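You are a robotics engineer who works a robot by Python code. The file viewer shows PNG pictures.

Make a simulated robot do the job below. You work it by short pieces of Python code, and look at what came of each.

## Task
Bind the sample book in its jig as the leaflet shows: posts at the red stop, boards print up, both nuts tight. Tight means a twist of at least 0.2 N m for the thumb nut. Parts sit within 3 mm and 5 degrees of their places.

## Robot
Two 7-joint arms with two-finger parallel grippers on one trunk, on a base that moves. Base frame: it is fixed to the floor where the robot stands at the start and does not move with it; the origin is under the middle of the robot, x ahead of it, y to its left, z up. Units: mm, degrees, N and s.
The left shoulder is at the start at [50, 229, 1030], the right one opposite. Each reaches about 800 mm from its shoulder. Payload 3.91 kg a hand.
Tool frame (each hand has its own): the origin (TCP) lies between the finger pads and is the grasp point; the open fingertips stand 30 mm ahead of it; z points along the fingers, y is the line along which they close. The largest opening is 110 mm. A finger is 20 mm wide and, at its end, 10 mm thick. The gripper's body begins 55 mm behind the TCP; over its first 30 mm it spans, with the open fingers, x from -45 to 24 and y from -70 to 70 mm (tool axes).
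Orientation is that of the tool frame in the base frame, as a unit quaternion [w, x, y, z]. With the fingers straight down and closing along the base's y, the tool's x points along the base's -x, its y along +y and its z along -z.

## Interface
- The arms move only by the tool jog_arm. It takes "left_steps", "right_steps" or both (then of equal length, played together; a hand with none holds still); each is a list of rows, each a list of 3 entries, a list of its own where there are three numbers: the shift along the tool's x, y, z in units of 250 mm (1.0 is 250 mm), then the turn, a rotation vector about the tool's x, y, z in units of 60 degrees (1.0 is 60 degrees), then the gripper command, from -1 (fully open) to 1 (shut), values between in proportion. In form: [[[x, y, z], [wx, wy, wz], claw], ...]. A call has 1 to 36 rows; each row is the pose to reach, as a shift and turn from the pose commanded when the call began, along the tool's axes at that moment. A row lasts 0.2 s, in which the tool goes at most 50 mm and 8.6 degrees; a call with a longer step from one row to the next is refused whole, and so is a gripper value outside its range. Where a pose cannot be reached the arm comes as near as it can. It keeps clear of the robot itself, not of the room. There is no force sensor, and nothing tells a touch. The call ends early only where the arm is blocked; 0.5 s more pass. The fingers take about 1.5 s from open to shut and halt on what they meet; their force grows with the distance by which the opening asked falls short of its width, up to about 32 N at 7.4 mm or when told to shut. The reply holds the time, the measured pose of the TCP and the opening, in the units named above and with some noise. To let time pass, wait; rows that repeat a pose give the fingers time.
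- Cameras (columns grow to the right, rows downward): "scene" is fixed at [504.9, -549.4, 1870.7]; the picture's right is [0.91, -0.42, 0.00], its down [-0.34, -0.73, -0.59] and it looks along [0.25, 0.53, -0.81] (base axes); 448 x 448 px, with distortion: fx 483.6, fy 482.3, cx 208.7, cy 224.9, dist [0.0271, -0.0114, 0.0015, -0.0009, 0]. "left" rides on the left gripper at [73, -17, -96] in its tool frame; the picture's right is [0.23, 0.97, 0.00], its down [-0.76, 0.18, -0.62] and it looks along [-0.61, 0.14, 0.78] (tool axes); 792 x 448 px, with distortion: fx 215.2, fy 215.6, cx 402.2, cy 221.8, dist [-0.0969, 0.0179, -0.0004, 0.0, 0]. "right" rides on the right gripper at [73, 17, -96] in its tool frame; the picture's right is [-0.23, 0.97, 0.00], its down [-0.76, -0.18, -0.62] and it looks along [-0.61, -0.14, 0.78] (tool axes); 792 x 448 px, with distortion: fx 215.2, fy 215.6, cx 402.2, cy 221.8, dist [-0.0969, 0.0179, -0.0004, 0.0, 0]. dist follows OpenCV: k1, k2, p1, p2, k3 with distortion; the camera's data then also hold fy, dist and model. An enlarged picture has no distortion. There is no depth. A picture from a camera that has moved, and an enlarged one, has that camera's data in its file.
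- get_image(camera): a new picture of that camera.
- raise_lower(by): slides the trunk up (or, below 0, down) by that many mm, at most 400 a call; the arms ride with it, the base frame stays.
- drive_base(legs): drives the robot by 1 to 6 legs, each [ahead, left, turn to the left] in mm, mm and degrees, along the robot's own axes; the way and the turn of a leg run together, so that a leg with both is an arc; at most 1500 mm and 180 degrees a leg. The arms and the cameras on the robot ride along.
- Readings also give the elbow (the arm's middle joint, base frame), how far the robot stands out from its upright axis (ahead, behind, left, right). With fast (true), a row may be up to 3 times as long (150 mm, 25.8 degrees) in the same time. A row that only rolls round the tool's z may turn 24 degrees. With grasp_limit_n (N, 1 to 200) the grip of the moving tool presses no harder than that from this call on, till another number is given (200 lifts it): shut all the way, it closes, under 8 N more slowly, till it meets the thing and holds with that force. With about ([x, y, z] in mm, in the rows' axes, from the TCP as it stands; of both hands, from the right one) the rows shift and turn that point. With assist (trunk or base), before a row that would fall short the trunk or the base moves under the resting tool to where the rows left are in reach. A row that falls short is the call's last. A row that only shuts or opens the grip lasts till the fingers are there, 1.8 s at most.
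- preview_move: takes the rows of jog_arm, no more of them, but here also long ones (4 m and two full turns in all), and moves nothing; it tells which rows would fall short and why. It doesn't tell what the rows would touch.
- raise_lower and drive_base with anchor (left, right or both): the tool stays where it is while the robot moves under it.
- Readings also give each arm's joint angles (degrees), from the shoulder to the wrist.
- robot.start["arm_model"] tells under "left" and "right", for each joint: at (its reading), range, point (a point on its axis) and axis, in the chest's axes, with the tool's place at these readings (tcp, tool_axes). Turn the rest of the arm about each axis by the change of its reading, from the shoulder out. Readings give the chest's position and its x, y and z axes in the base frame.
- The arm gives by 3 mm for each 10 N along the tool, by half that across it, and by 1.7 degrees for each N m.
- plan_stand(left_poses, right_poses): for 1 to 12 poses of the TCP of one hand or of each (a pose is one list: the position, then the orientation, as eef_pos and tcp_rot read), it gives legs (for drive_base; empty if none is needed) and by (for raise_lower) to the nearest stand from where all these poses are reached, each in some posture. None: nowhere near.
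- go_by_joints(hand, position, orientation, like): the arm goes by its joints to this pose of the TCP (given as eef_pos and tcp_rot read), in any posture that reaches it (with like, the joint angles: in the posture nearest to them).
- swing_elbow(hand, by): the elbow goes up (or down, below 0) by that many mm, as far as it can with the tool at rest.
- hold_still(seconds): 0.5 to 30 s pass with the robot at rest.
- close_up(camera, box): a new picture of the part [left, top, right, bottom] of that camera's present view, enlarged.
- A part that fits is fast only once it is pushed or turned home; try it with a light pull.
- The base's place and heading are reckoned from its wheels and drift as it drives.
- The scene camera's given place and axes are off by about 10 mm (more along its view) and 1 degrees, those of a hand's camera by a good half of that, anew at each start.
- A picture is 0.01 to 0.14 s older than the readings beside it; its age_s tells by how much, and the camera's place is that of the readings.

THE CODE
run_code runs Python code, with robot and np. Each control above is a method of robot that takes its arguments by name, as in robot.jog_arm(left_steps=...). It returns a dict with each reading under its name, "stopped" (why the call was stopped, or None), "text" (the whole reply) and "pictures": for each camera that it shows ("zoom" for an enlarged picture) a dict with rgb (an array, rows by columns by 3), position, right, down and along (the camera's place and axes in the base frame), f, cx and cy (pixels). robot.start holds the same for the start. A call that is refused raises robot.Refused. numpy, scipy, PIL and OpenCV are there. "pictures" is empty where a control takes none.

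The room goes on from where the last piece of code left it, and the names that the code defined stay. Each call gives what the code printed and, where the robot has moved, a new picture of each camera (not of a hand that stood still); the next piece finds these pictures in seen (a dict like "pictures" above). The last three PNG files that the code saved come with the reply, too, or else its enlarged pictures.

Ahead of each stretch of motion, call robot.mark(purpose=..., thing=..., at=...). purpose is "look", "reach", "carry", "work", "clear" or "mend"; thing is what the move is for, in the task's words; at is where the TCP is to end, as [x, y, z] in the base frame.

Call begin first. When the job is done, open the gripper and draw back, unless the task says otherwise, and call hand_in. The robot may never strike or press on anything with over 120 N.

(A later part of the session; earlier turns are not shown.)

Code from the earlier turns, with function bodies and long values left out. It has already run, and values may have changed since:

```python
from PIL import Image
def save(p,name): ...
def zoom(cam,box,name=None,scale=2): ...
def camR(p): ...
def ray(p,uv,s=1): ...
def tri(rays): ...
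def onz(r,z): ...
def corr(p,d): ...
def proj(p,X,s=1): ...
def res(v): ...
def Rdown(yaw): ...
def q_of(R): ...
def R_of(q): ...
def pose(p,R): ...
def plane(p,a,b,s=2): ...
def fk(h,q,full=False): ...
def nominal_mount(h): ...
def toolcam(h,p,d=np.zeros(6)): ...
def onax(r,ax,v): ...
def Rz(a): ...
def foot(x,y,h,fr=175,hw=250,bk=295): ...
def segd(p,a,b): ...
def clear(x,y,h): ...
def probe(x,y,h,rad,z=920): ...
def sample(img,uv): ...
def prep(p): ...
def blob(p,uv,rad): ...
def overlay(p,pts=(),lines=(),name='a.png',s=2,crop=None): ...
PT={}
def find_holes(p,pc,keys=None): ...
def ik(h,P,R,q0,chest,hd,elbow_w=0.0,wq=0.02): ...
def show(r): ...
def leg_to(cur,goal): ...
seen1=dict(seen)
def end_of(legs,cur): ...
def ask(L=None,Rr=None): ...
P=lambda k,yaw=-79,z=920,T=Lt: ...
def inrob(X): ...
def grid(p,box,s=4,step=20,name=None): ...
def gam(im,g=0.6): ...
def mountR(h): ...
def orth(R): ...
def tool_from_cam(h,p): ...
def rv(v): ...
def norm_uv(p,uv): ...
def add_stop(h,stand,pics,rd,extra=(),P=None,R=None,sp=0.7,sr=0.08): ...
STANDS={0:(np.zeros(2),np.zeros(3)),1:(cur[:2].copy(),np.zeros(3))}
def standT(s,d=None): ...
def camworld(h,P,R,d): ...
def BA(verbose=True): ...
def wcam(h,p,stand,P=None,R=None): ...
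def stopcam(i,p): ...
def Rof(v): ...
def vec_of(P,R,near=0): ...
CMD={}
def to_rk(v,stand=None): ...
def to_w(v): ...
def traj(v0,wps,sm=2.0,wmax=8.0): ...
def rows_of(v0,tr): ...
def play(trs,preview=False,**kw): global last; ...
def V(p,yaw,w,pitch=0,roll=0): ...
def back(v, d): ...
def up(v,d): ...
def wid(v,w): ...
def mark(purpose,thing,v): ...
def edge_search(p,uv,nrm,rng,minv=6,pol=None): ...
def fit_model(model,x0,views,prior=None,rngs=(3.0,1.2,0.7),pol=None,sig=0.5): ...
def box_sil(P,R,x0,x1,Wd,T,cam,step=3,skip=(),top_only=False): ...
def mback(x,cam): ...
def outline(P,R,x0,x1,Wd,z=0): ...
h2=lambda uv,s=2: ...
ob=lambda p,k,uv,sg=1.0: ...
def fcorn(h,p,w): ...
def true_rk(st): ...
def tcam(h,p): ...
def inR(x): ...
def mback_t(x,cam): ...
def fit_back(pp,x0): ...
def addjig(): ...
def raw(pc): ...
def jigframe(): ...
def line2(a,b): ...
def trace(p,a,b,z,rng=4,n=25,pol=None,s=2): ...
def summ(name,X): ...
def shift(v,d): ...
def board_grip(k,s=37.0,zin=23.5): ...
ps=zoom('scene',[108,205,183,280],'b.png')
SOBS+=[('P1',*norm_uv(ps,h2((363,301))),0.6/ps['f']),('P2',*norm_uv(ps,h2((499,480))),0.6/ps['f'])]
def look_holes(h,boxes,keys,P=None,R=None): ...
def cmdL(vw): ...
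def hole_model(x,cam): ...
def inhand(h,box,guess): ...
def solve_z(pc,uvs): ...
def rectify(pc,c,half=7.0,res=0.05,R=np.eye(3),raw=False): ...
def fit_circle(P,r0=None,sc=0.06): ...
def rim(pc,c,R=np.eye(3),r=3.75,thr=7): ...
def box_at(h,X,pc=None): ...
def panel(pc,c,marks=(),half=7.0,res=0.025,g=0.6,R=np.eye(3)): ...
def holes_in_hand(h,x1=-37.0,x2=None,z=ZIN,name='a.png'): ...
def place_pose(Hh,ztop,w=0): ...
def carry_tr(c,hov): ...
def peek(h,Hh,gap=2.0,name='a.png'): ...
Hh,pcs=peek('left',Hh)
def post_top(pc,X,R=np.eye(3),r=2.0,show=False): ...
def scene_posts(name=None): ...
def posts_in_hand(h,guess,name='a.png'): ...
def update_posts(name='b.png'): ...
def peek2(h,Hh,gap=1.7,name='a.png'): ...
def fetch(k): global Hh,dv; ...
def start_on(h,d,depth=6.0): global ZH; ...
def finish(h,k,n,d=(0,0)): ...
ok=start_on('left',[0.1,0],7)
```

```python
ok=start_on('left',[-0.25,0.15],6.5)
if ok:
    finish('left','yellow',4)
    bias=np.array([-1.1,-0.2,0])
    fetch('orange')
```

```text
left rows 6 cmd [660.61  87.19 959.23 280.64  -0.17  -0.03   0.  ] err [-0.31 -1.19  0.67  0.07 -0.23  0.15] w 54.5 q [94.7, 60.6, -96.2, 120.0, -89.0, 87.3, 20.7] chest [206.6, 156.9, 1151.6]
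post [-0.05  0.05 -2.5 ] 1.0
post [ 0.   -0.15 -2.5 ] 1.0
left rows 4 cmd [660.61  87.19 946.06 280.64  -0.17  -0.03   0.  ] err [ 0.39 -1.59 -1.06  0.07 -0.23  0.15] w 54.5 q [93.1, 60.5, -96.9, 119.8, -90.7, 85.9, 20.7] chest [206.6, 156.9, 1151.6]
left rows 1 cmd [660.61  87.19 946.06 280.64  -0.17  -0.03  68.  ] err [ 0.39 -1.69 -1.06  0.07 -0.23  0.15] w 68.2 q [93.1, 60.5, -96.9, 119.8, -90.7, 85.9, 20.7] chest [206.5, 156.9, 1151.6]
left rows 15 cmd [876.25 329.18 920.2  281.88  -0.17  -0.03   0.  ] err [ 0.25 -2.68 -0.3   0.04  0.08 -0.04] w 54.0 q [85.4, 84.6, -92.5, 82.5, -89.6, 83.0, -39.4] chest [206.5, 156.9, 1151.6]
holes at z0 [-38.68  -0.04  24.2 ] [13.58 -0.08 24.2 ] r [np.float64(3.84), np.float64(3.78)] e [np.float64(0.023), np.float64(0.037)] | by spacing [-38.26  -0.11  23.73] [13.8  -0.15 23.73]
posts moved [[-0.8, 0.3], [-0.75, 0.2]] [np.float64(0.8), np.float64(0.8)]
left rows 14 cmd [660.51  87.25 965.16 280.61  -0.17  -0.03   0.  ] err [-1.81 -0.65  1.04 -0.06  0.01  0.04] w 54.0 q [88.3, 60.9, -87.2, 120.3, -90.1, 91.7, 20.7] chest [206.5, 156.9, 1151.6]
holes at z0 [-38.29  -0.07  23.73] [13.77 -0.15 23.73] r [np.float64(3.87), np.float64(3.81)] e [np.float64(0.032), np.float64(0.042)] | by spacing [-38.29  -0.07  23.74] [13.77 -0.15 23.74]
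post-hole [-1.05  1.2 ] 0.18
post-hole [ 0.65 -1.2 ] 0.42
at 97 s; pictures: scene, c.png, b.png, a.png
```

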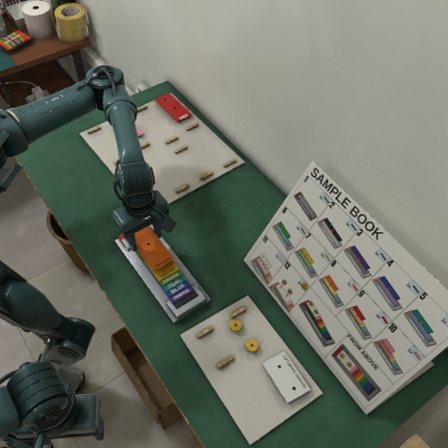

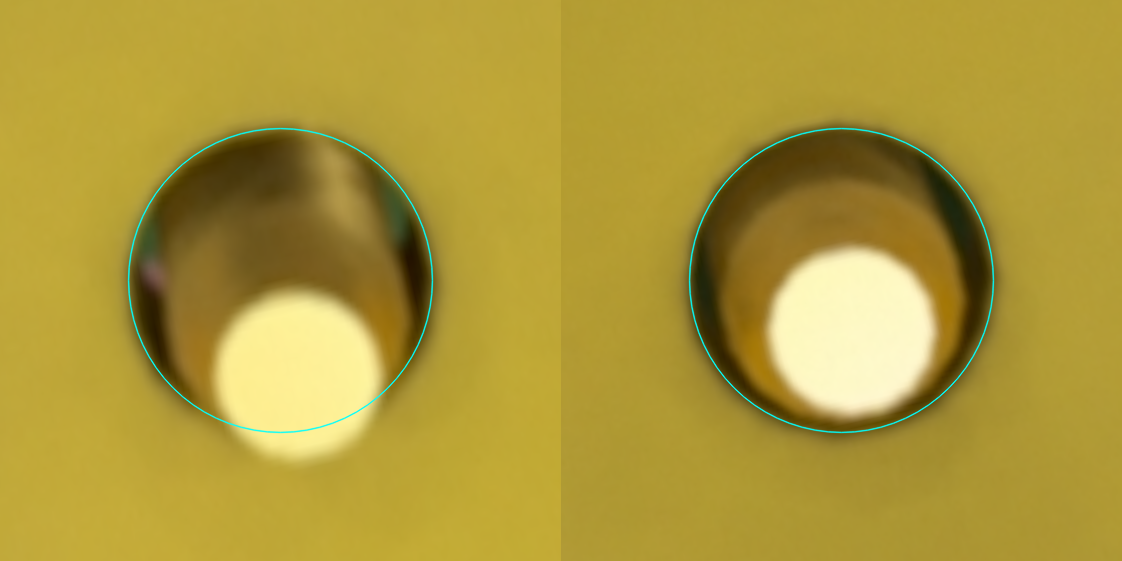

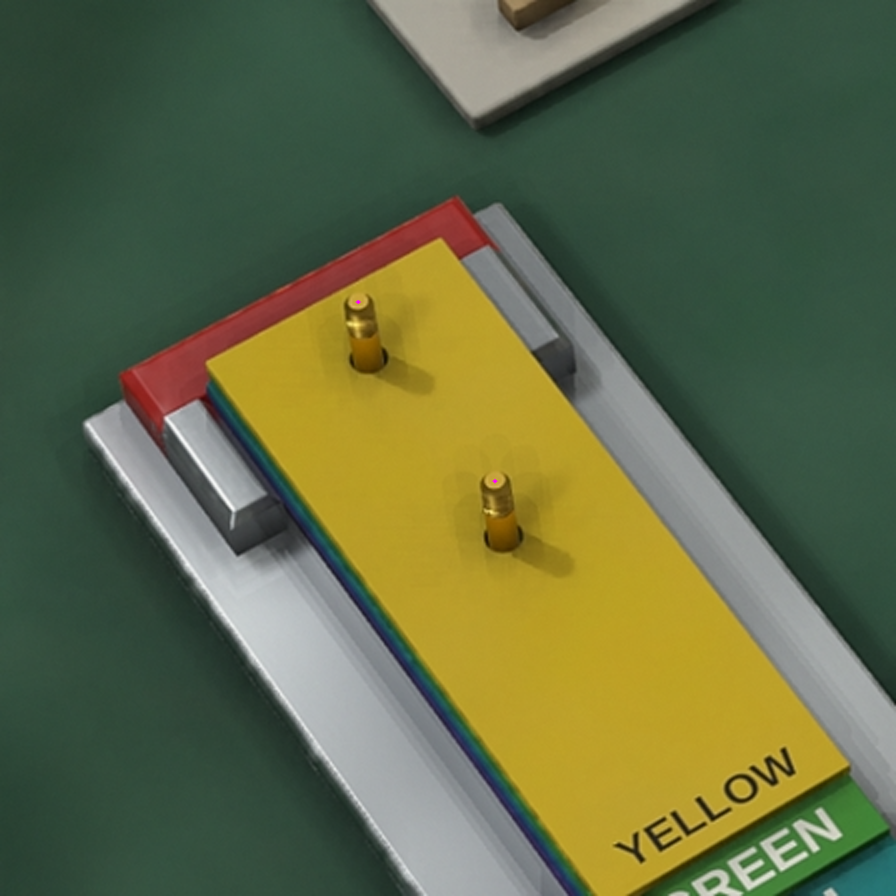

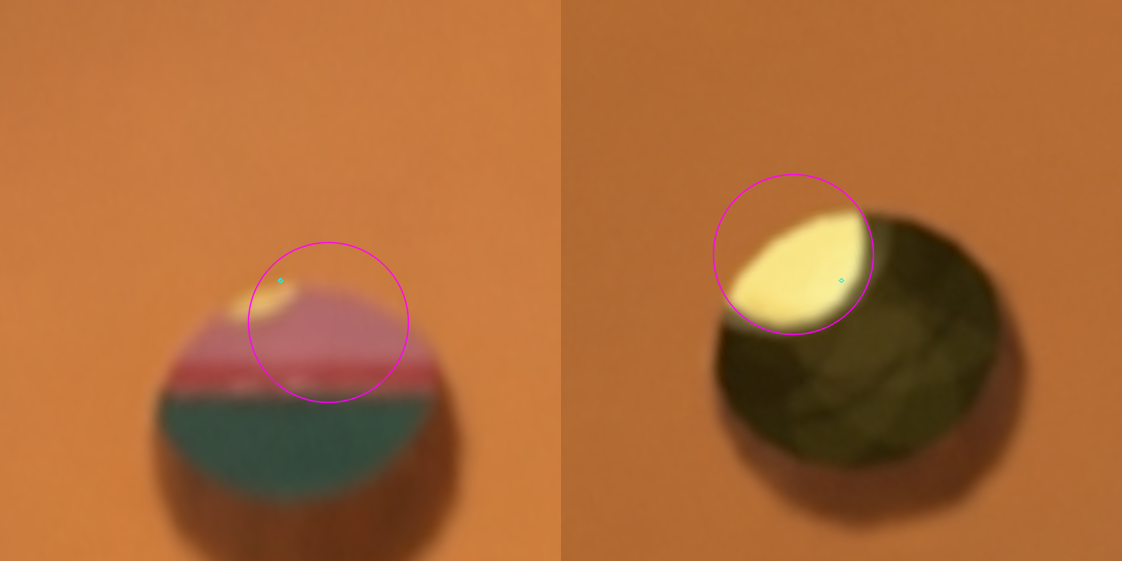

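```python
ok=start_on('left',[0.4,-0.8],6.5)
if ok:
    finish('left','orange',5)
    bias=np.array([-0.7,-0.9,0])
    fetch('red')
```

```text
left rows 6 cmd [661.37  87.   958.66 280.61  -0.17  -0.03   0.  ] err [-0.47 -2.6   0.54 -0.06  0.01  0.04] w 54.0 q [87.9, 60.7, -88.8, 119.9, -91.2, 90.2, 20.4] chest [207.3, 155.5, 1153.9]
post [-0.15  0.6  -2.5 ] 1.0
post [-0.3  0.3 -2.5] 1.0
left rows 4 cmd [661.37  87.   948.44 280.61  -0.17  -0.03   0.  ] err [-0.37 -2.2   1.26 -0.15  0.35  0.18] w 54.0 q [86.8, 60.9, -89.2, 119.9, -92.5, 88.9, 20.3] chest [207.2, 155.6, 1153.8]
left rows 1 cmd [661.37  87.   948.44 280.61  -0.17  -0.03  68.  ] err [ 0.03 -1.1  -0.74 -0.15  0.33  0.02] w 68.3 q [86.6, 61.0, -89.3, 120.0, -92.7, 88.7, 20.3] chest [207.2, 155.5, 1153.9]
left rows 20 cmd [910.66 553.56 920.21 281.93  -0.17  -0.03   0.  ] err [-0.36  0.34  0.19 -0.16 -0.06  0.14] w 54.1 q [80.5, 89.4, -91.1, 46.2, -83.0, 82.2, -81.0] chest [207.6, 155.4, 1151.6]
holes at z0 [-37.86   0.07  24.2 ] [14.49 -0.09 24.2 ] r [np.float64(3.82), np.float64(3.74)] e [np.float64(0.024), np.float64(0.021)] | by spacing [-37.24  -0.03  23.51] [14.82 -0.19 23.51]
posts moved [[-0.65, 0.4], [-0.6, 0.35]] [np.float64(0.9), np.float64(0.91)]
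left rows 19 cmd [661.23  88.11 964.93 280.49  -0.17  -0.03   0.  ] err [ 1.07 -1.91  0.27  0.06 -0.01 -0.12] w 54.1 q [88.3, 61.0, -87.4, 119.7, -90.0, 91.4, 19.9] chest [207.7, 155.4, 1151.6]
holes at z0 [-37.14  -0.05  23.51] [14.85 -0.18 23.51] r [np.float64(3.81), np.float64(3.75)] e [np.float64(0.026), np.float64(0.015)] | by spacing [-37.3   -0.02  23.69] [14.76 -0.16 23.69]
post-hole [-0.05  0.3 ] 0.24
post-hole [-1.2   0.45] 0.52
at 111 s; pictures: scene, left, c.png, b.png, a.png
```

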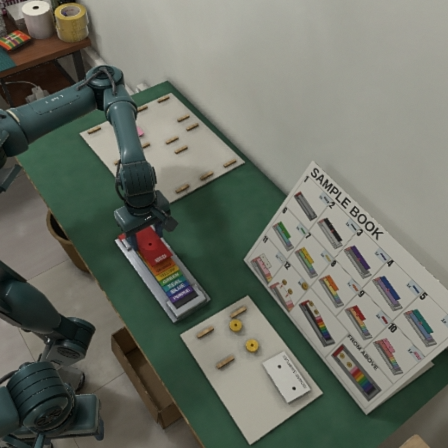

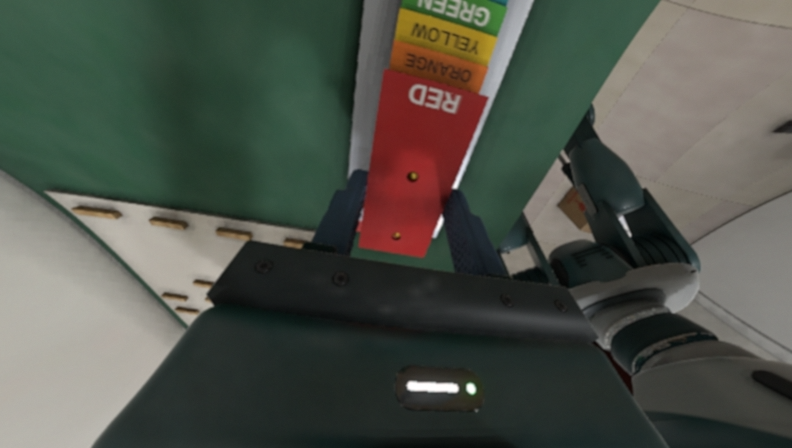

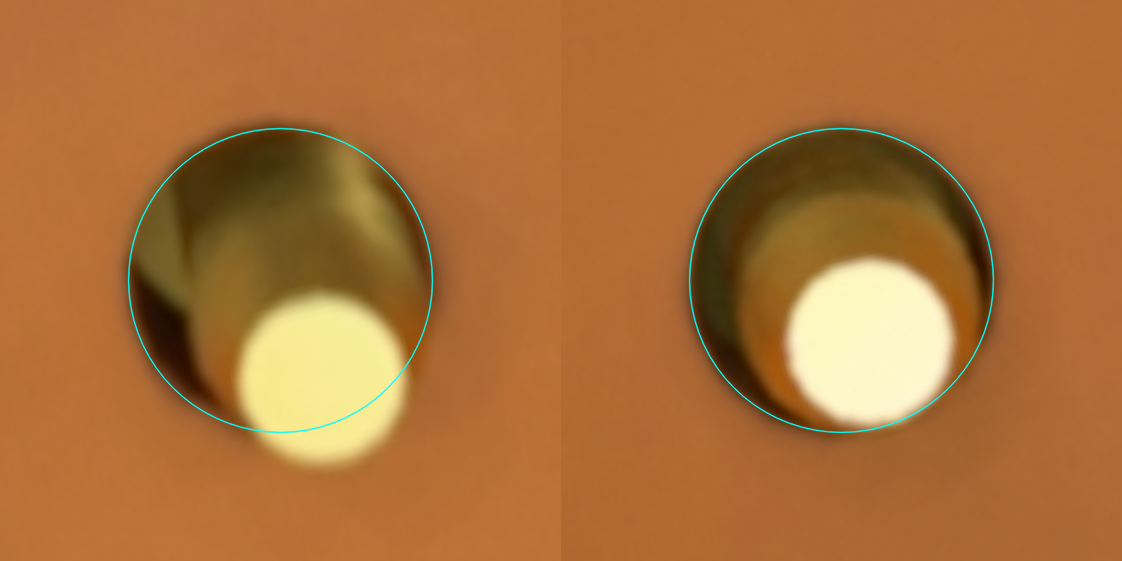

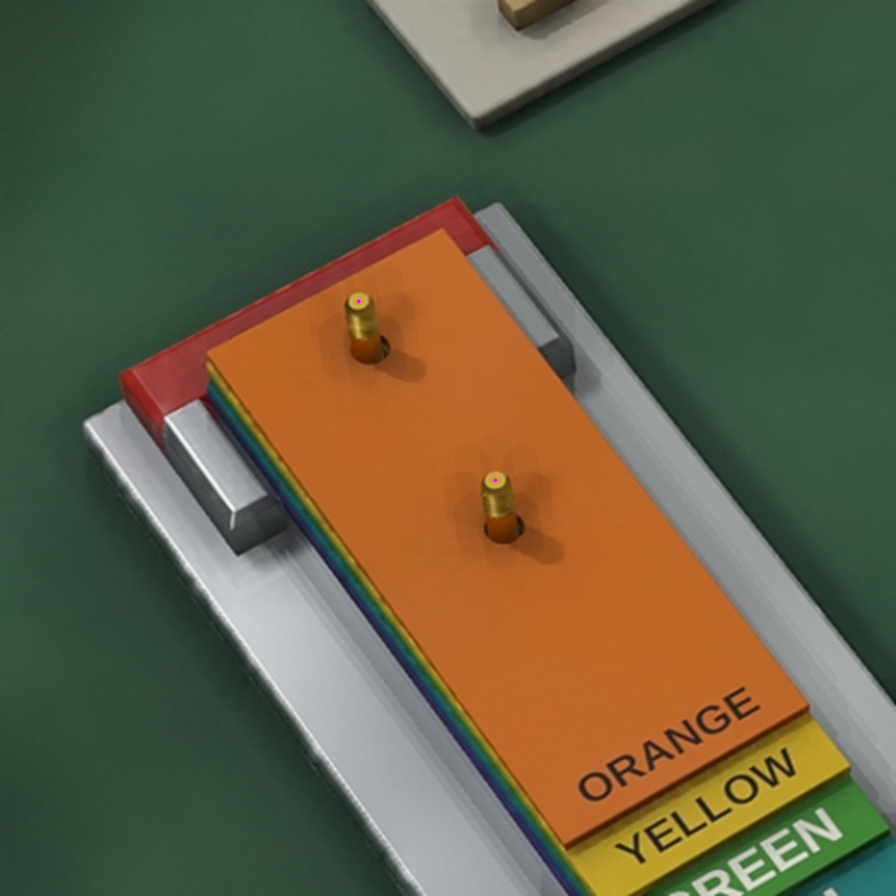

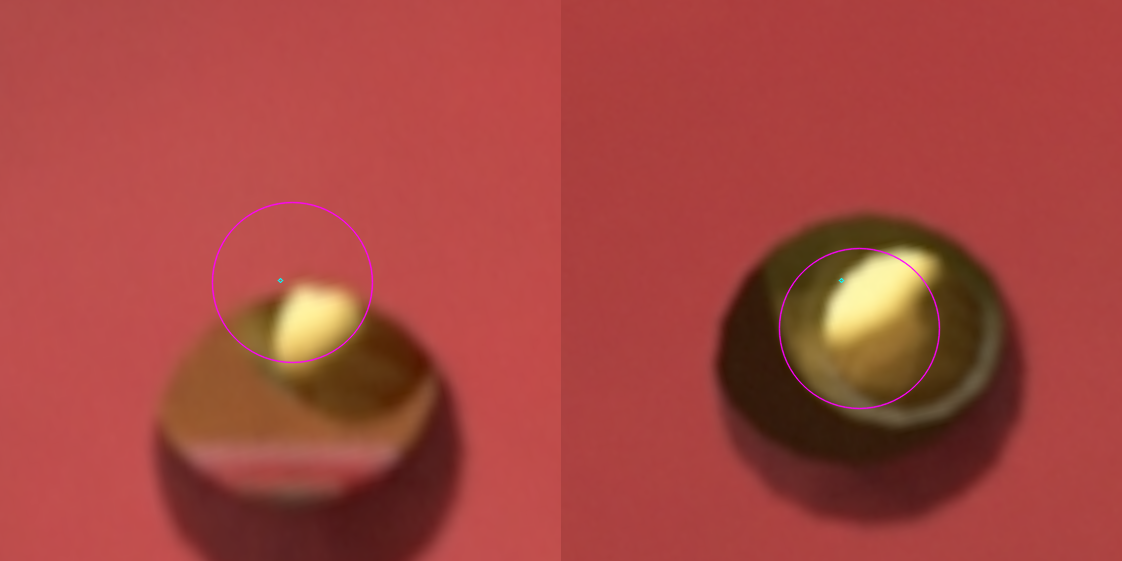

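```python
ok=start_on('left',[-0.5,1.0],6.2)
if ok:
    finish('left','red',6)
    bias=np.array([-1.0,-0.1,0])
    fetch('pink')
```

```text
left rows 6 cmd [660.15  88.42 958.73 280.49  -0.17  -0.03   0.  ] err [ 0.75 -0.82 -0.43  0.06 -0.01 -0.12] w 54.1 q [87.5, 61.1, -87.8, 120.1, -90.9, 90.7, 20.2] chest [207.6, 155.4, 1151.6]
post [-0.15  0.4  -2.2 ] 1.0
post [ 0.    0.15 -2.2 ] 1.0
left rows 3 cmd [660.15  88.42 951.39 280.49  -0.17  -0.03   0.  ] err [ 1.35 -1.32 -0.19  0.06  0.08 -0.04] w 54.1 q [86.7, 61.3, -88.2, 120.3, -91.8, 89.9, 20.2] chest [207.7, 155.3, 1151.6]
left rows 1 cmd [660.15  88.42 951.39 280.49  -0.17  -0.03  68.  ] err [ 1.35 -1.32 -0.19  0.06  0.08 -0.04] w 68.4 q [86.7, 61.3, -88.2, 120.2, -91.8, 89.9, 20.2] chest [207.6, 155.4, 1151.6]
left rows 18 cmd [753.9  520.26 920.19 281.85  -0.17  -0.03   0.  ] err [-0.4  -1.26  0.01  0.08 -0.05  0.3 ] w 54.1 q [89.0, 121.2, -96.5, 100.0, -91.1, 82.5, -58.5] chest [207.4, 156.2, 1149.9]
holes at z0 [-36.95  -0.03  24.2 ] [14.98 -0.15 24.2 ] r [np.float64(3.88), np.float64(3.85)] e [np.float64(0.029), np.float64(0.031)] | by spacing [-37.23   0.02  24.51] [14.83 -0.1  24.51]
posts moved [[-0.25, 0.6], [-0.3, 0.5]] [np.float64(0.96), np.float64(0.97)]
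left rows 17 cmd [660.79  88.46 965.94 280.41  -0.17  -0.03   0.  ] err [-0.69 -1.76  0.76  0.05  0.08 -0.04] w 54.0 q [88.3, 61.1, -87.2, 120.2, -90.0, 91.6, 20.4] chest [208.4, 155.7, 1151.6]
holes at z0 [-37.16  -0.02  24.51] [14.82 -0.   24.51] r [np.float64(3.86), np.float64(3.87)] e [np.float64(0.047), np.float64(0.045)] | by spacing [-37.34   0.01  24.71] [14.72  0.03 24.71]
post-hole [-0.55 -0.25] 0.36
post-hole [-0.75 -0.6 ] 0.59
at 123 s; pictures: scene, c.png, b.png, a.png
```

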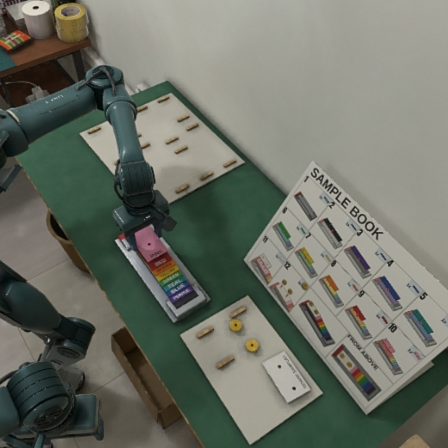

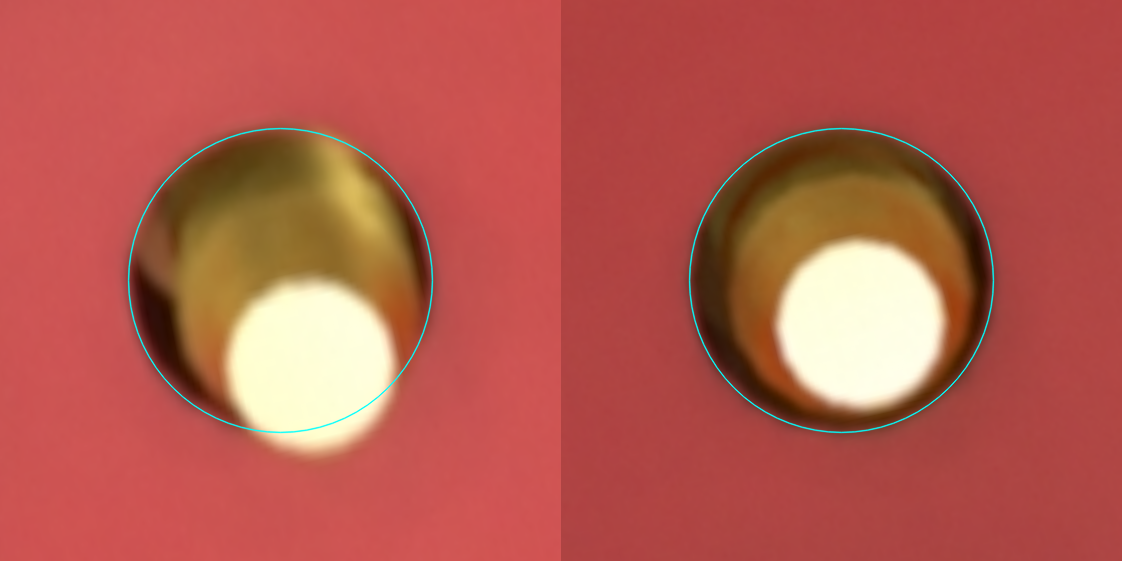

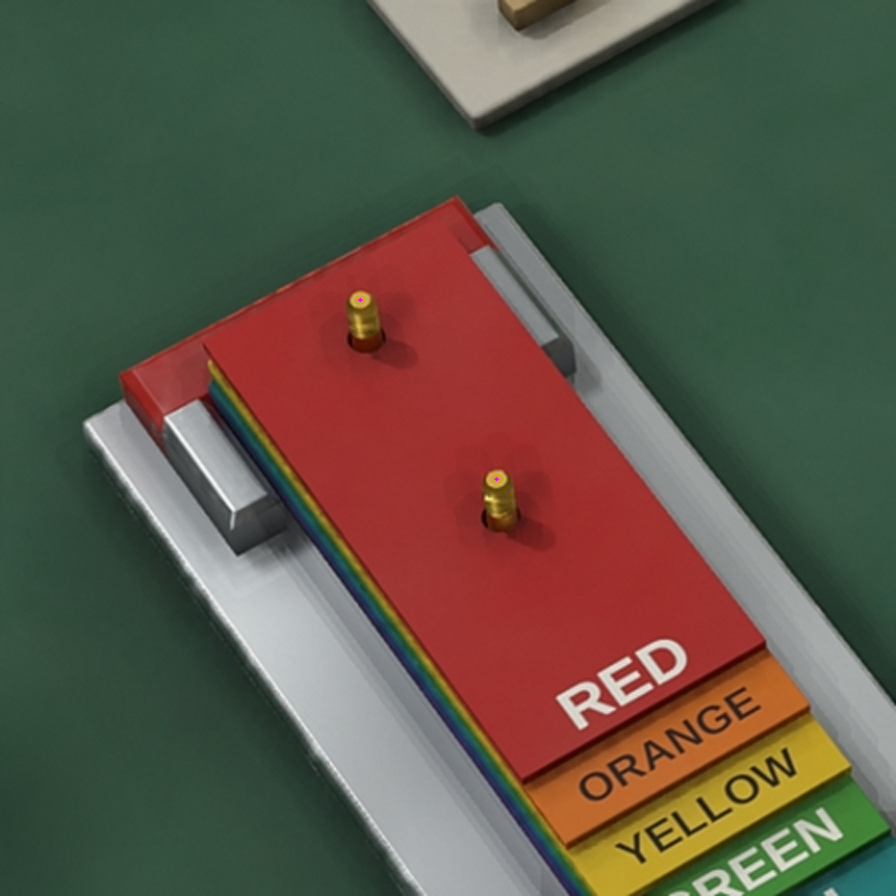

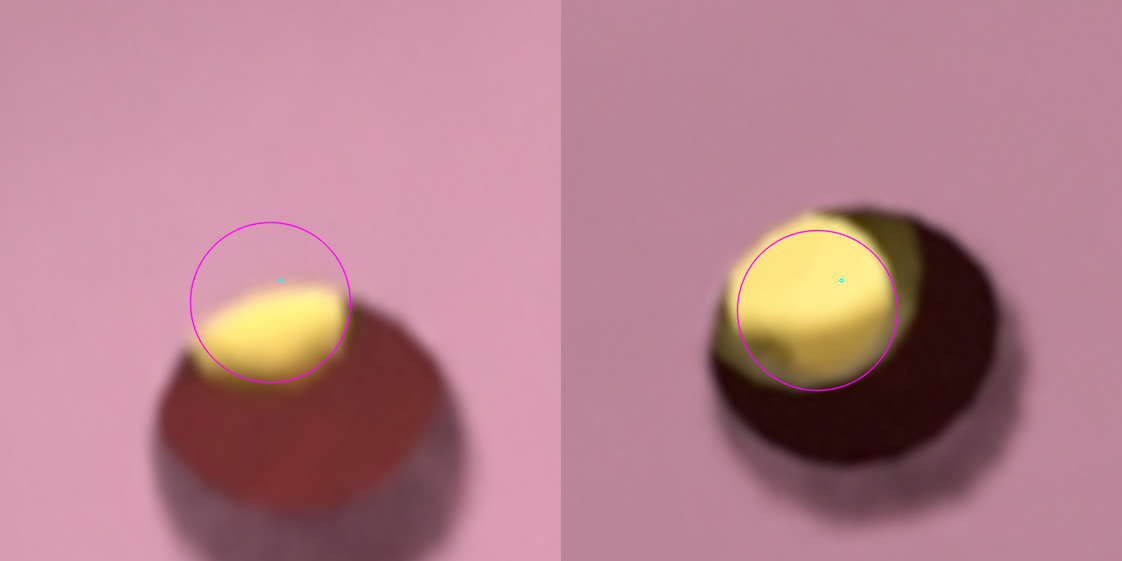

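```python
ok=start_on('left',[0,-0.15],6.5)
if ok:
    finish('left','pink',7)
    pk=np.array([207,155.5,0])+Rz(-40.6)@[380,110,1000]
    park=V(pk,126,68);c=CMD['left'];mark('clear','pink board',park)
    tr=traj(c,[(up(c,32),16),(park,30)]);play({'left':tr},preview=True)
    r=play({'left':tr})
```

```text
left rows 6 cmd [660.94  88.48 959.44 280.41  -0.17  -0.03   0.  ] err [-0.24 -1.08  1.46  0.05  0.08 -0.04] w 54.0 q [87.6, 61.3, -87.5, 120.3, -90.8, 91.0, 20.2] chest [208.4, 155.7, 1151.6]
post [ 1.35 -0.1  -2.5 ] 1.0
post [ 1.25 -0.5  -2.5 ] 1.0
left rows 3 cmd [660.94  88.48 955.41 280.41  -0.17  -0.03   0.  ] err [ 0.56  0.02  1.39  0.05  0.08 -0.04] w 54.0 q [87.1, 61.2, -87.7, 120.1, -91.3, 90.5, 20.1] chest [208.4, 155.7, 1151.6]
left rows 1 cmd [660.94  88.48 955.41 280.41  -0.17  -0.03  68.  ] err [ 0.56  0.02  1.39  0.05  0.08 -0.04] w 68.3 q [87.1, 61.3, -87.7, 120.2, -91.3, 90.5, 20.1] chest [208.3, 155.7, 1151.6]
24 rows every row is in reach
left rows 24 cmd [ 567.11   -8.27 1000.    126.      0.      0.     68.  ] err [-0.41 -1.83  0.1  -0.1  -0.15  0.05] w 68.3 q [91.1, 37.1, -83.9, 117.0, -86.4, 95.6, -113.2] chest [208.0, 155.0, 1152.7]
at 131 s; pictures: scene, left, c.png
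```

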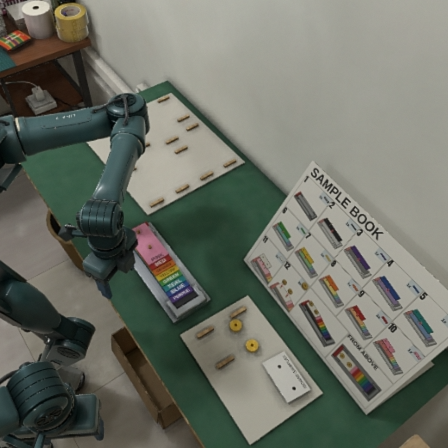

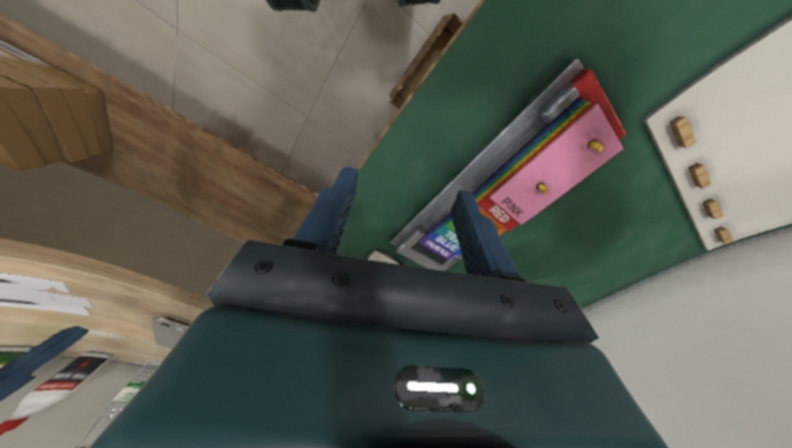

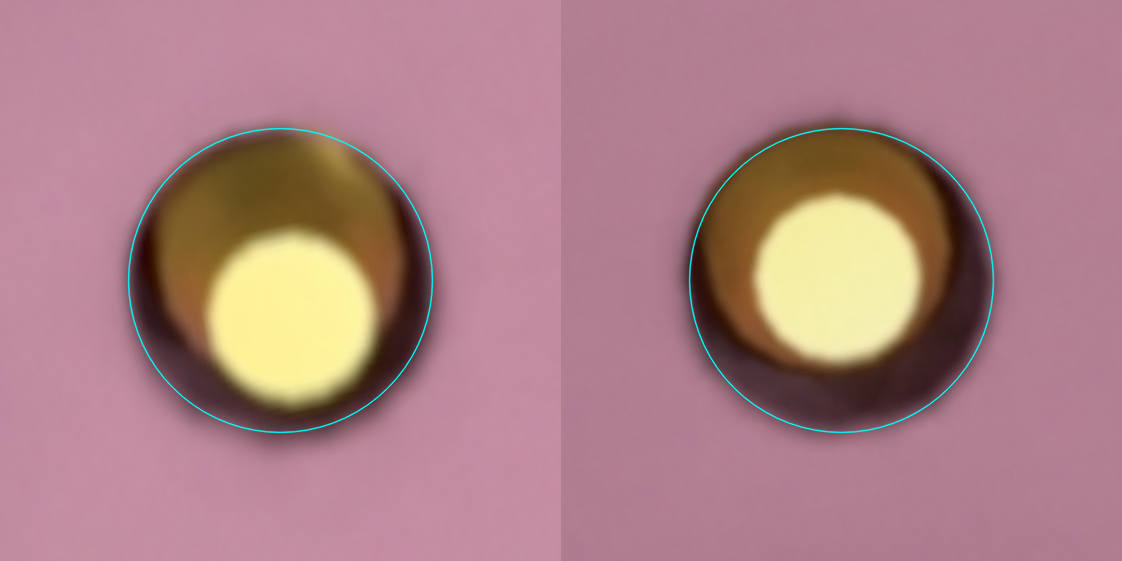

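```python
p=zoom('left',[470,55,650,235]);overlay(dict(p,rgb=gam(p['rgb'],.8)))
cvs=zoom('scene',[252,340,327,415]);pc=wcam('scene',cvs,0)
a,b=PT['cover1'],PT['cover2'];ax=(a-b)/np.linalg.norm(a-b);yawC=np.degrees(np.arctan2(ax[1],ax[0]));pitC=np.degrees(np.arcsin(ax[2]));print(a,b,yawC,pitC)
def mcov(x,cam): return box_sil(a,Rof(np.r_[0,0,0,yawC,pitC,0]),x[0],x[1],x[2],x[3],cam,top_only=True)
xc=fit_model(mcov,[-76,18,55,3],[pc],prior=lambda x:(x-[-76,18,55,3])/[9,9,9,.01],pol=[-1,-1,-1],rngs=(1.5,.7));print(xc)
overlay(cvs,[proj(pc,a),proj(pc,b)],[proj(pc,outline(a,Rof(np.r_[0,0,0,yawC,pitC,0]),xc[0],xc[1],xc[2]))],name='b.png')
# right-hand table: edge seen from two places
pr0=stopcam(0,robot.start['pictures']['right']);pr1=stopcam(2,seen1['right'])
print('phone corner',tri([ray(pr0,(153,208)),ray(pr1,(92,197))]),tri([ray(pr0,(209,252)),ray(pr1,(164,238))]))
print('table meeting point',tri([ray(pr0,(254,247)),ray(pr1,(208,228))]))
```

```text
[ 812.23 -343.18  895.8 ] [ 809.32 -291.45  890.87] -86.77346514382025 5.437962030736686
[-75.96  17.92  55.05   3.  ]
phone corner (array([ 463.72, -715.05,  884.85]), [4.2, 4.2]) (array([ 610.25, -657.71,  903.34]), [3.1, 3.1])
table meeting point (array([ 645.17, -553.28,  872.4 ]), [3.4, 3.4])
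at 131 s; pictures: a.png, b.png
```

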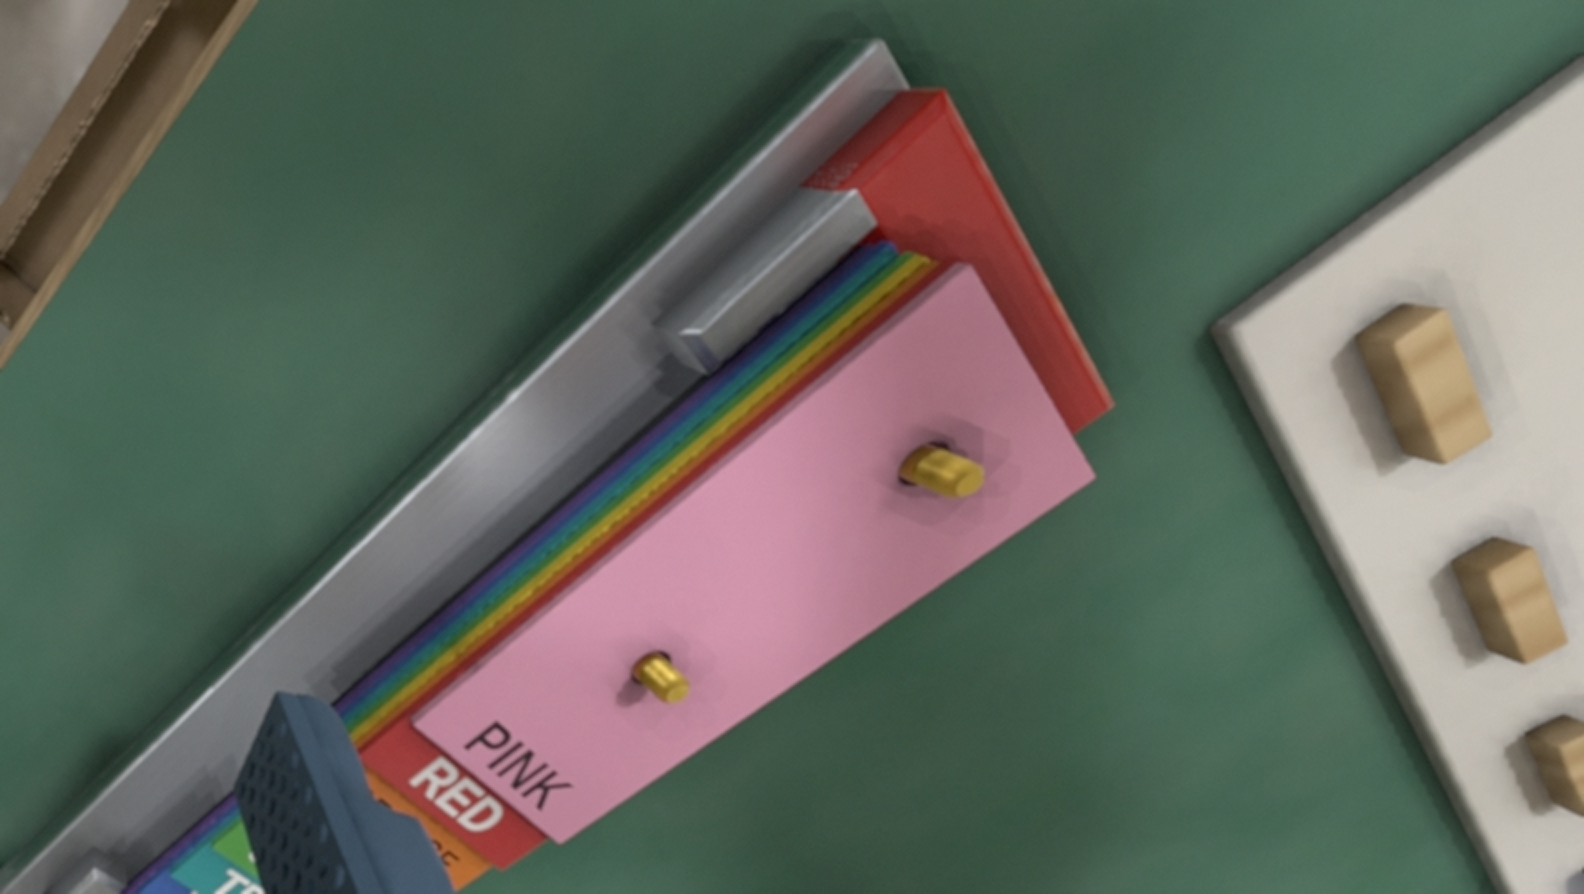

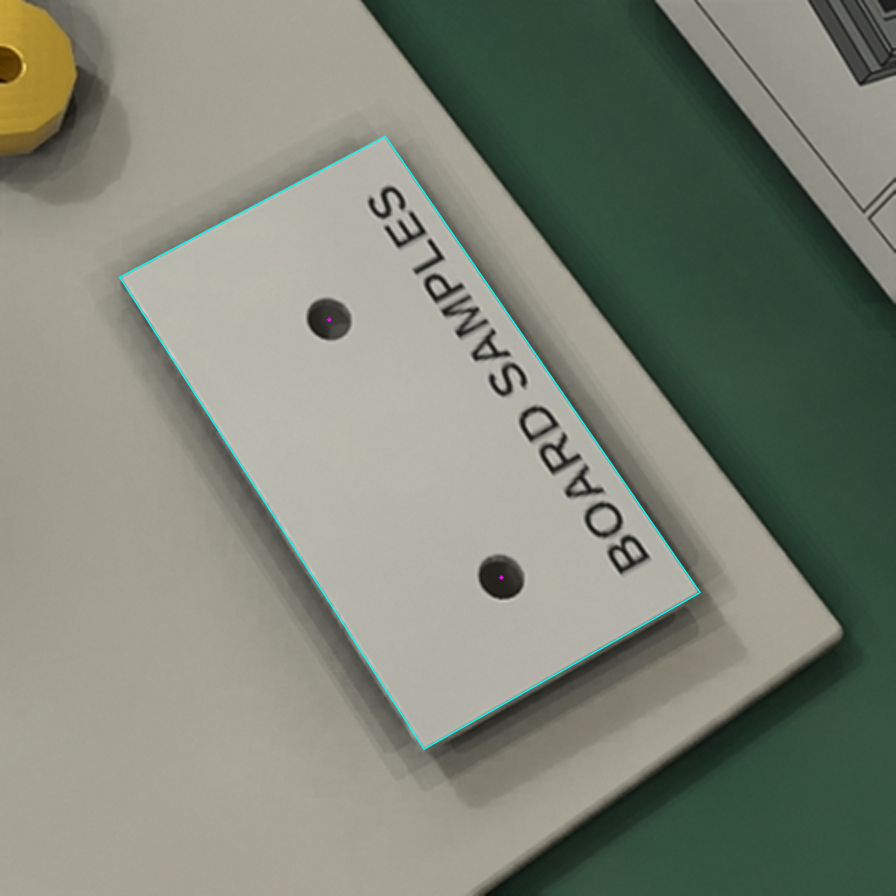

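```python
GC=back(V(a-ax*12,yawC,68,pitch=pitC),24.2);print(GC)
mark('reach','front cover board',GC)
r=robot.drive_base(legs=[[0,0,58]]);show(r);last=r
STANDS[3]=(np.array([207.,155.5]),STANDS[2][1].copy());STAND=3
for h in('left','right'):
    p=robot.get_image(camera=h)['pictures'][h];print(h,proj(wcam(h,p,3),np.array([PT[k] for k in('P1','P2','nSi','nEi','nutA','nutB')])))
```

```text
[ 811.43 -328.96  918.75  -86.77    5.44    0.     68.  ]
time: 134.0
left_eef_pos: [533.4, 380.4, 1000.5]
left_tcp_rot: [0.002, -0.045, 0.999, 0.0]
left_width: 68.3
left_joint angles: [91.0, 37.2, -83.9, 117.1, -86.4, 95.5, -113.1]
left_elbow: [371.8, 631.8, 1159.2]
right_eef_pos: [692.6, 102.2, 1057.6]
right_tcp_rot: [-0.002, 0.903, -0.43, 0.0]
right_width: 72.2
right_joint angles: [130.4, 41.5, -125.0, 104.5, -62.8, 78.2, 120.3]
right_elbow: [570.8, -169.6, 1300.2]
trunk travel left (down, up): [-372.0, 131.0]
robot x, y, heading: [209.2, 154.9, 18.5]
stands out: [504.0, 295.0, 461.0, 495.0]
chest position: [208.0, 154.8, 1152.7]
chest axes: [[0.9484, 0.317, 0.0], [-0.317, 0.9484, 0.0002], [0.0, -0.0001, 1.0]]
left [[ 137.54  207.88]
 [  85.6   202.64]
 [ 167.15  168.97]
 [-211.42  119.93]
 [-174.86  196.22]
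 [-367.74  184.38]]
right [[     419.47      178.74]
 [     436.62      132.  ]
 [     435.02      185.62]
 [     544.46      -79.15]
 [    2080.54   -10533.46]
 [  190956.87 -1064600.78]]
at 134 s; pictures: scene, right, left
```

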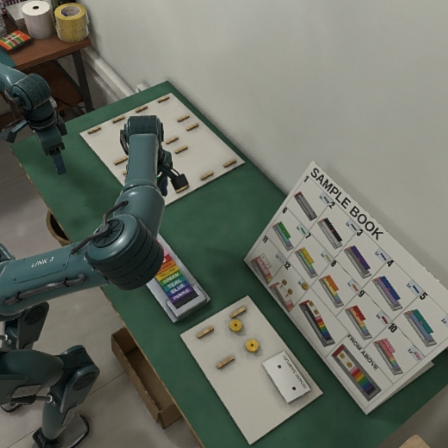

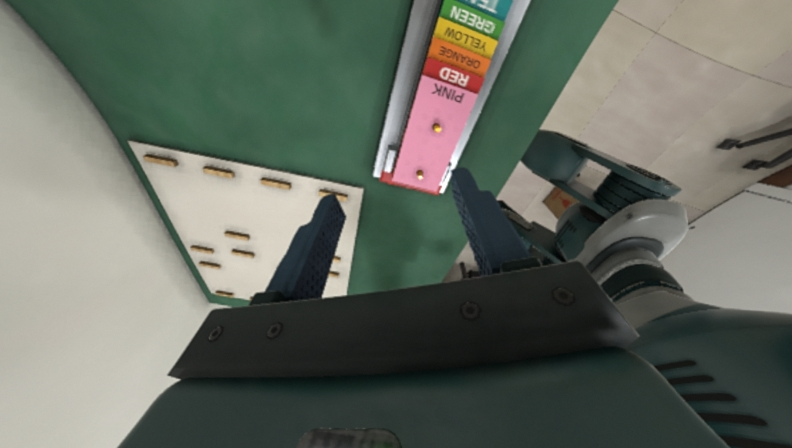

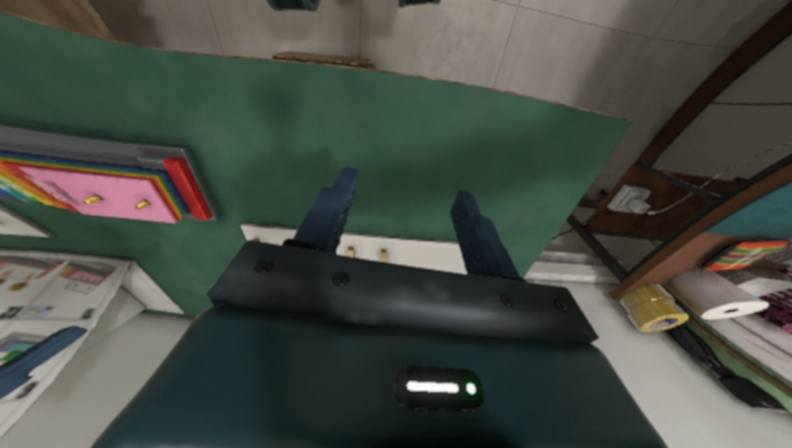

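```python
R3=zoom('right',[350,115,500,200]);L3=zoom('left',[70,140,230,230]);R3b=zoom('right',[110,120,390,320])
ks=['P1','P2','nSi','nSo','fSi','fSo','nSif','nSof','fSif','fSof','baseSn']
Image.fromarray(np.vstack([overlay(dict(p,rgb=gam(p['rgb'],.8)),proj(wcam(h,p,3),np.array([PT[k] for k in ks])),name=None) for h,p in(('right',R3),('left',L3))])).save('a.png')
```

```text
at 134 s; pictures: a.png
```

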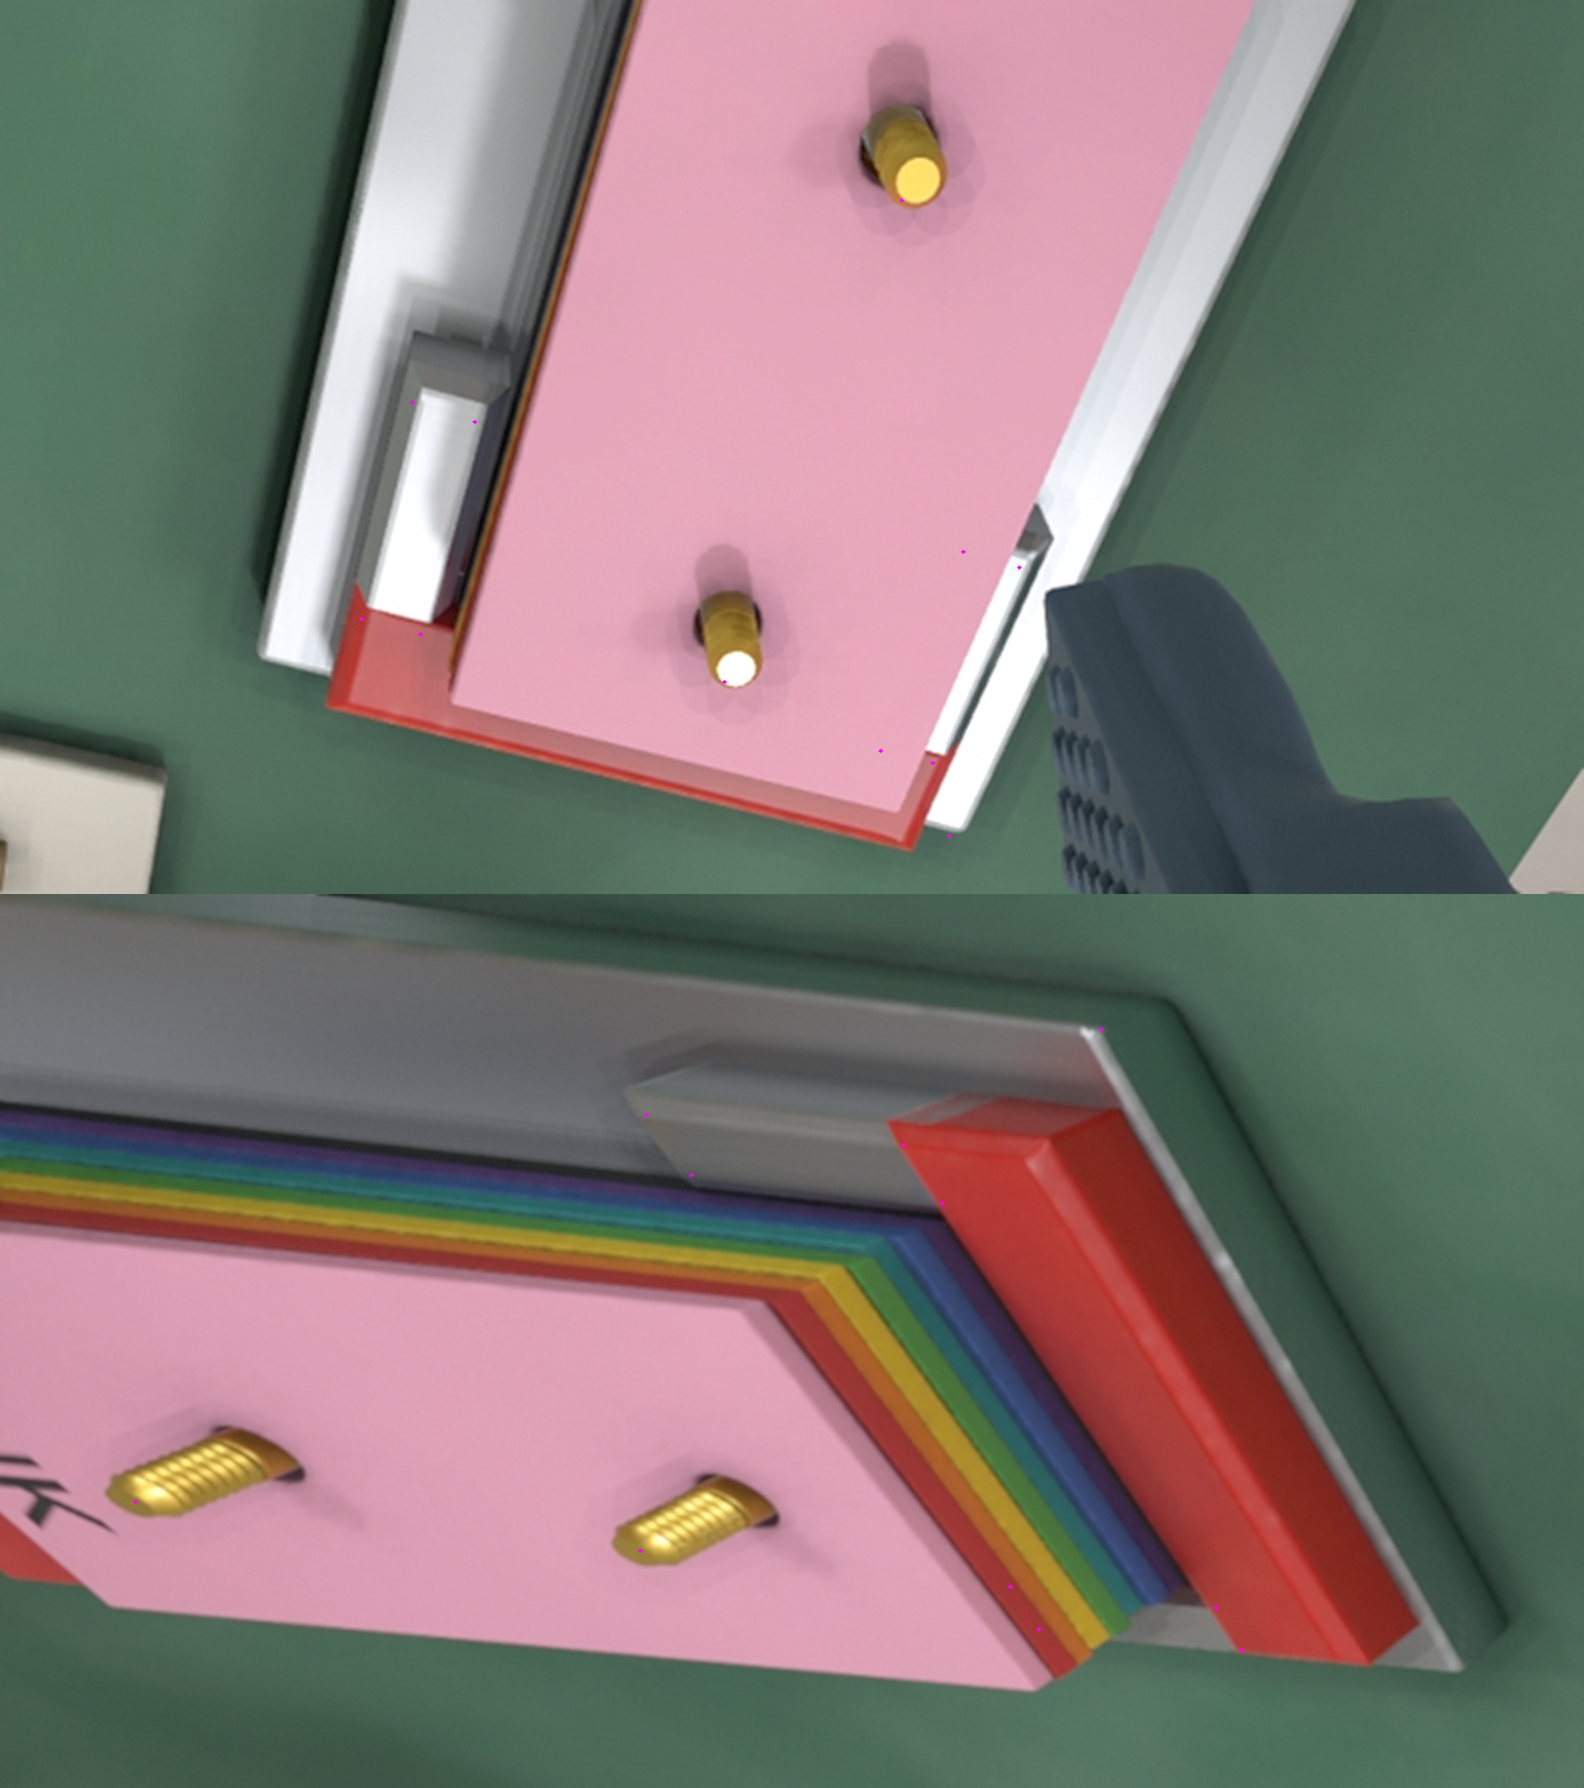

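```python
PT['Q1'],PT['Q2']=PT['P1'].copy(),PT['P2'].copy()
sR=add_stop('right',3,[R3],last,[(R3,k,h2(u)) for k,u in dict(Q1=(736,668),Q2=(917,180),fSi=(433,622),fSo=(368,606),fSif=(485,404),fSof=(423,389),nSo=(945,755),nSof=(1032,557),baseSn=(962,829)).items()])
sL=add_stop('left',3,[L3],last,[(L3,k,h2(u)) for k,u in dict(Q1=(633,652),Q2=(128,603),baseSn=(1093,136)).items()])
for k in('Q1','Q2'):
    pc=wcam('scene',ps,0);SOBS.append((k,*norm_uv(ps,proj(pc,PT[k])),1.5/ps['f']))
BA();print(PT['Q1'],PT['Q2'],np.linalg.norm(PT['Q1']-PT['Q2']))
CMD['right'][3]=-50;CMD['right']=np.r_[true_rk(sR),72];CMD['left'][3]=185;CMD['left']=np.r_[true_rk(sL),68];print(CMD)
a,b=PT['cover1'],PT['cover2'];ax=(a-b)/np.linalg.norm(a-b);yawC=np.degrees(np.arctan2(ax[1],ax[0]));pitC=np.degrees(np.arcsin(ax[2]))
GC=back(V(a-ax*12,yawC,68,pitch=pitC),24.2);pre=to_rk(back(GC,35))
tr=traj(CMD['right'],[(up(pre,35),42),(pre,20)]);play({'right':tr},preview=True)
mark('reach','front cover board',to_rk(GC))
r=play({'right':tr})
pp,ims=look_holes('right',[[310,90,510,290],[180,190,420,330]],['cover1','cover2','nutA','nutB'])
Image.fromarray(np.vstack(ims)).save('a.png')
```

```text
scene [ 8.25 -1.53  4.22  0.28  0.52 -0.74  0.09] +- [1.33 1.3  2.98 0.05 0.06 0.07 0.24]
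left [-2.04  1.14 -3.63  0.2  -0.65  0.21 -0.06] +- [0.21 0.33 0.78 0.07 0.06 0.06 0.15]
right [ 3.49 -4.01  7.02 -0.45  0.58 -0.04 -0.03] +- [0.2  0.32 0.72 0.07 0.06 0.06 0.13]
finger [ 9.62  0.79 29.98] stands {1: array([ 0.59, -0.36, -0.06]), 2: array([ 0.53, -0.59, -0.19]), 3: array([ 0.29, -0.77,  0.08])} rms [0.42, 0.51, 0.32, 0.61, 0.37, 0.51, 0.71, 0.4, 0.38, 0.21, 0.54, 0.29]
stop corr [[ 0.15  0.07 -0.38  0.12  0.   -0.01]
 [ 0.23  0.32  0.13  0.03 -0.01  0.03]
 [-0.23  0.11 -0.19 -0.    0.03  0.01]
 [-0.   -0.34 -0.11  0.01  0.01 -0.  ]
 [ 0.08 -0.03 -0.11  0.   -0.03 -0.03]
 [-0.08  0.03 -0.04 -0.    0.02  0.02]]
board z 896.0030006551759 +- 0.7300462099763598 spacing 52.05963681300552
[654.58 121.94 936.21] [664.23  70.74 936.33] 52.10478316957019
{'right': array([ 692.5 ,  101.75, 1058.39,  -50.91,   -0.04,    0.15,   72.  ]), 'left': array([533.6 , 381.  , 999.89, 185.21,  -0.1 ,   0.01,  68.  ])}
15 rows every row is in reach
right rows 15 cmd [ 810.29 -325.66  953.63  -86.85    5.44    0.     68.  ] err [-0.19  2.36  0.97 -0.06 -0.33 -0.22] w 68.9 q [112.5, 74.3, -123.9, 59.6, -83.8, 82.6, 88.9] chest [207.2, 156.5, 1151.2]
{'cover1': [-1.02, 0.71], 'cover2': [-1.12, 0.57], 'nutB': [-1.18, 0.54]}
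{'cover2': [-1.06, 0.63]}
at 137 s; pictures: scene, right, a.png
```

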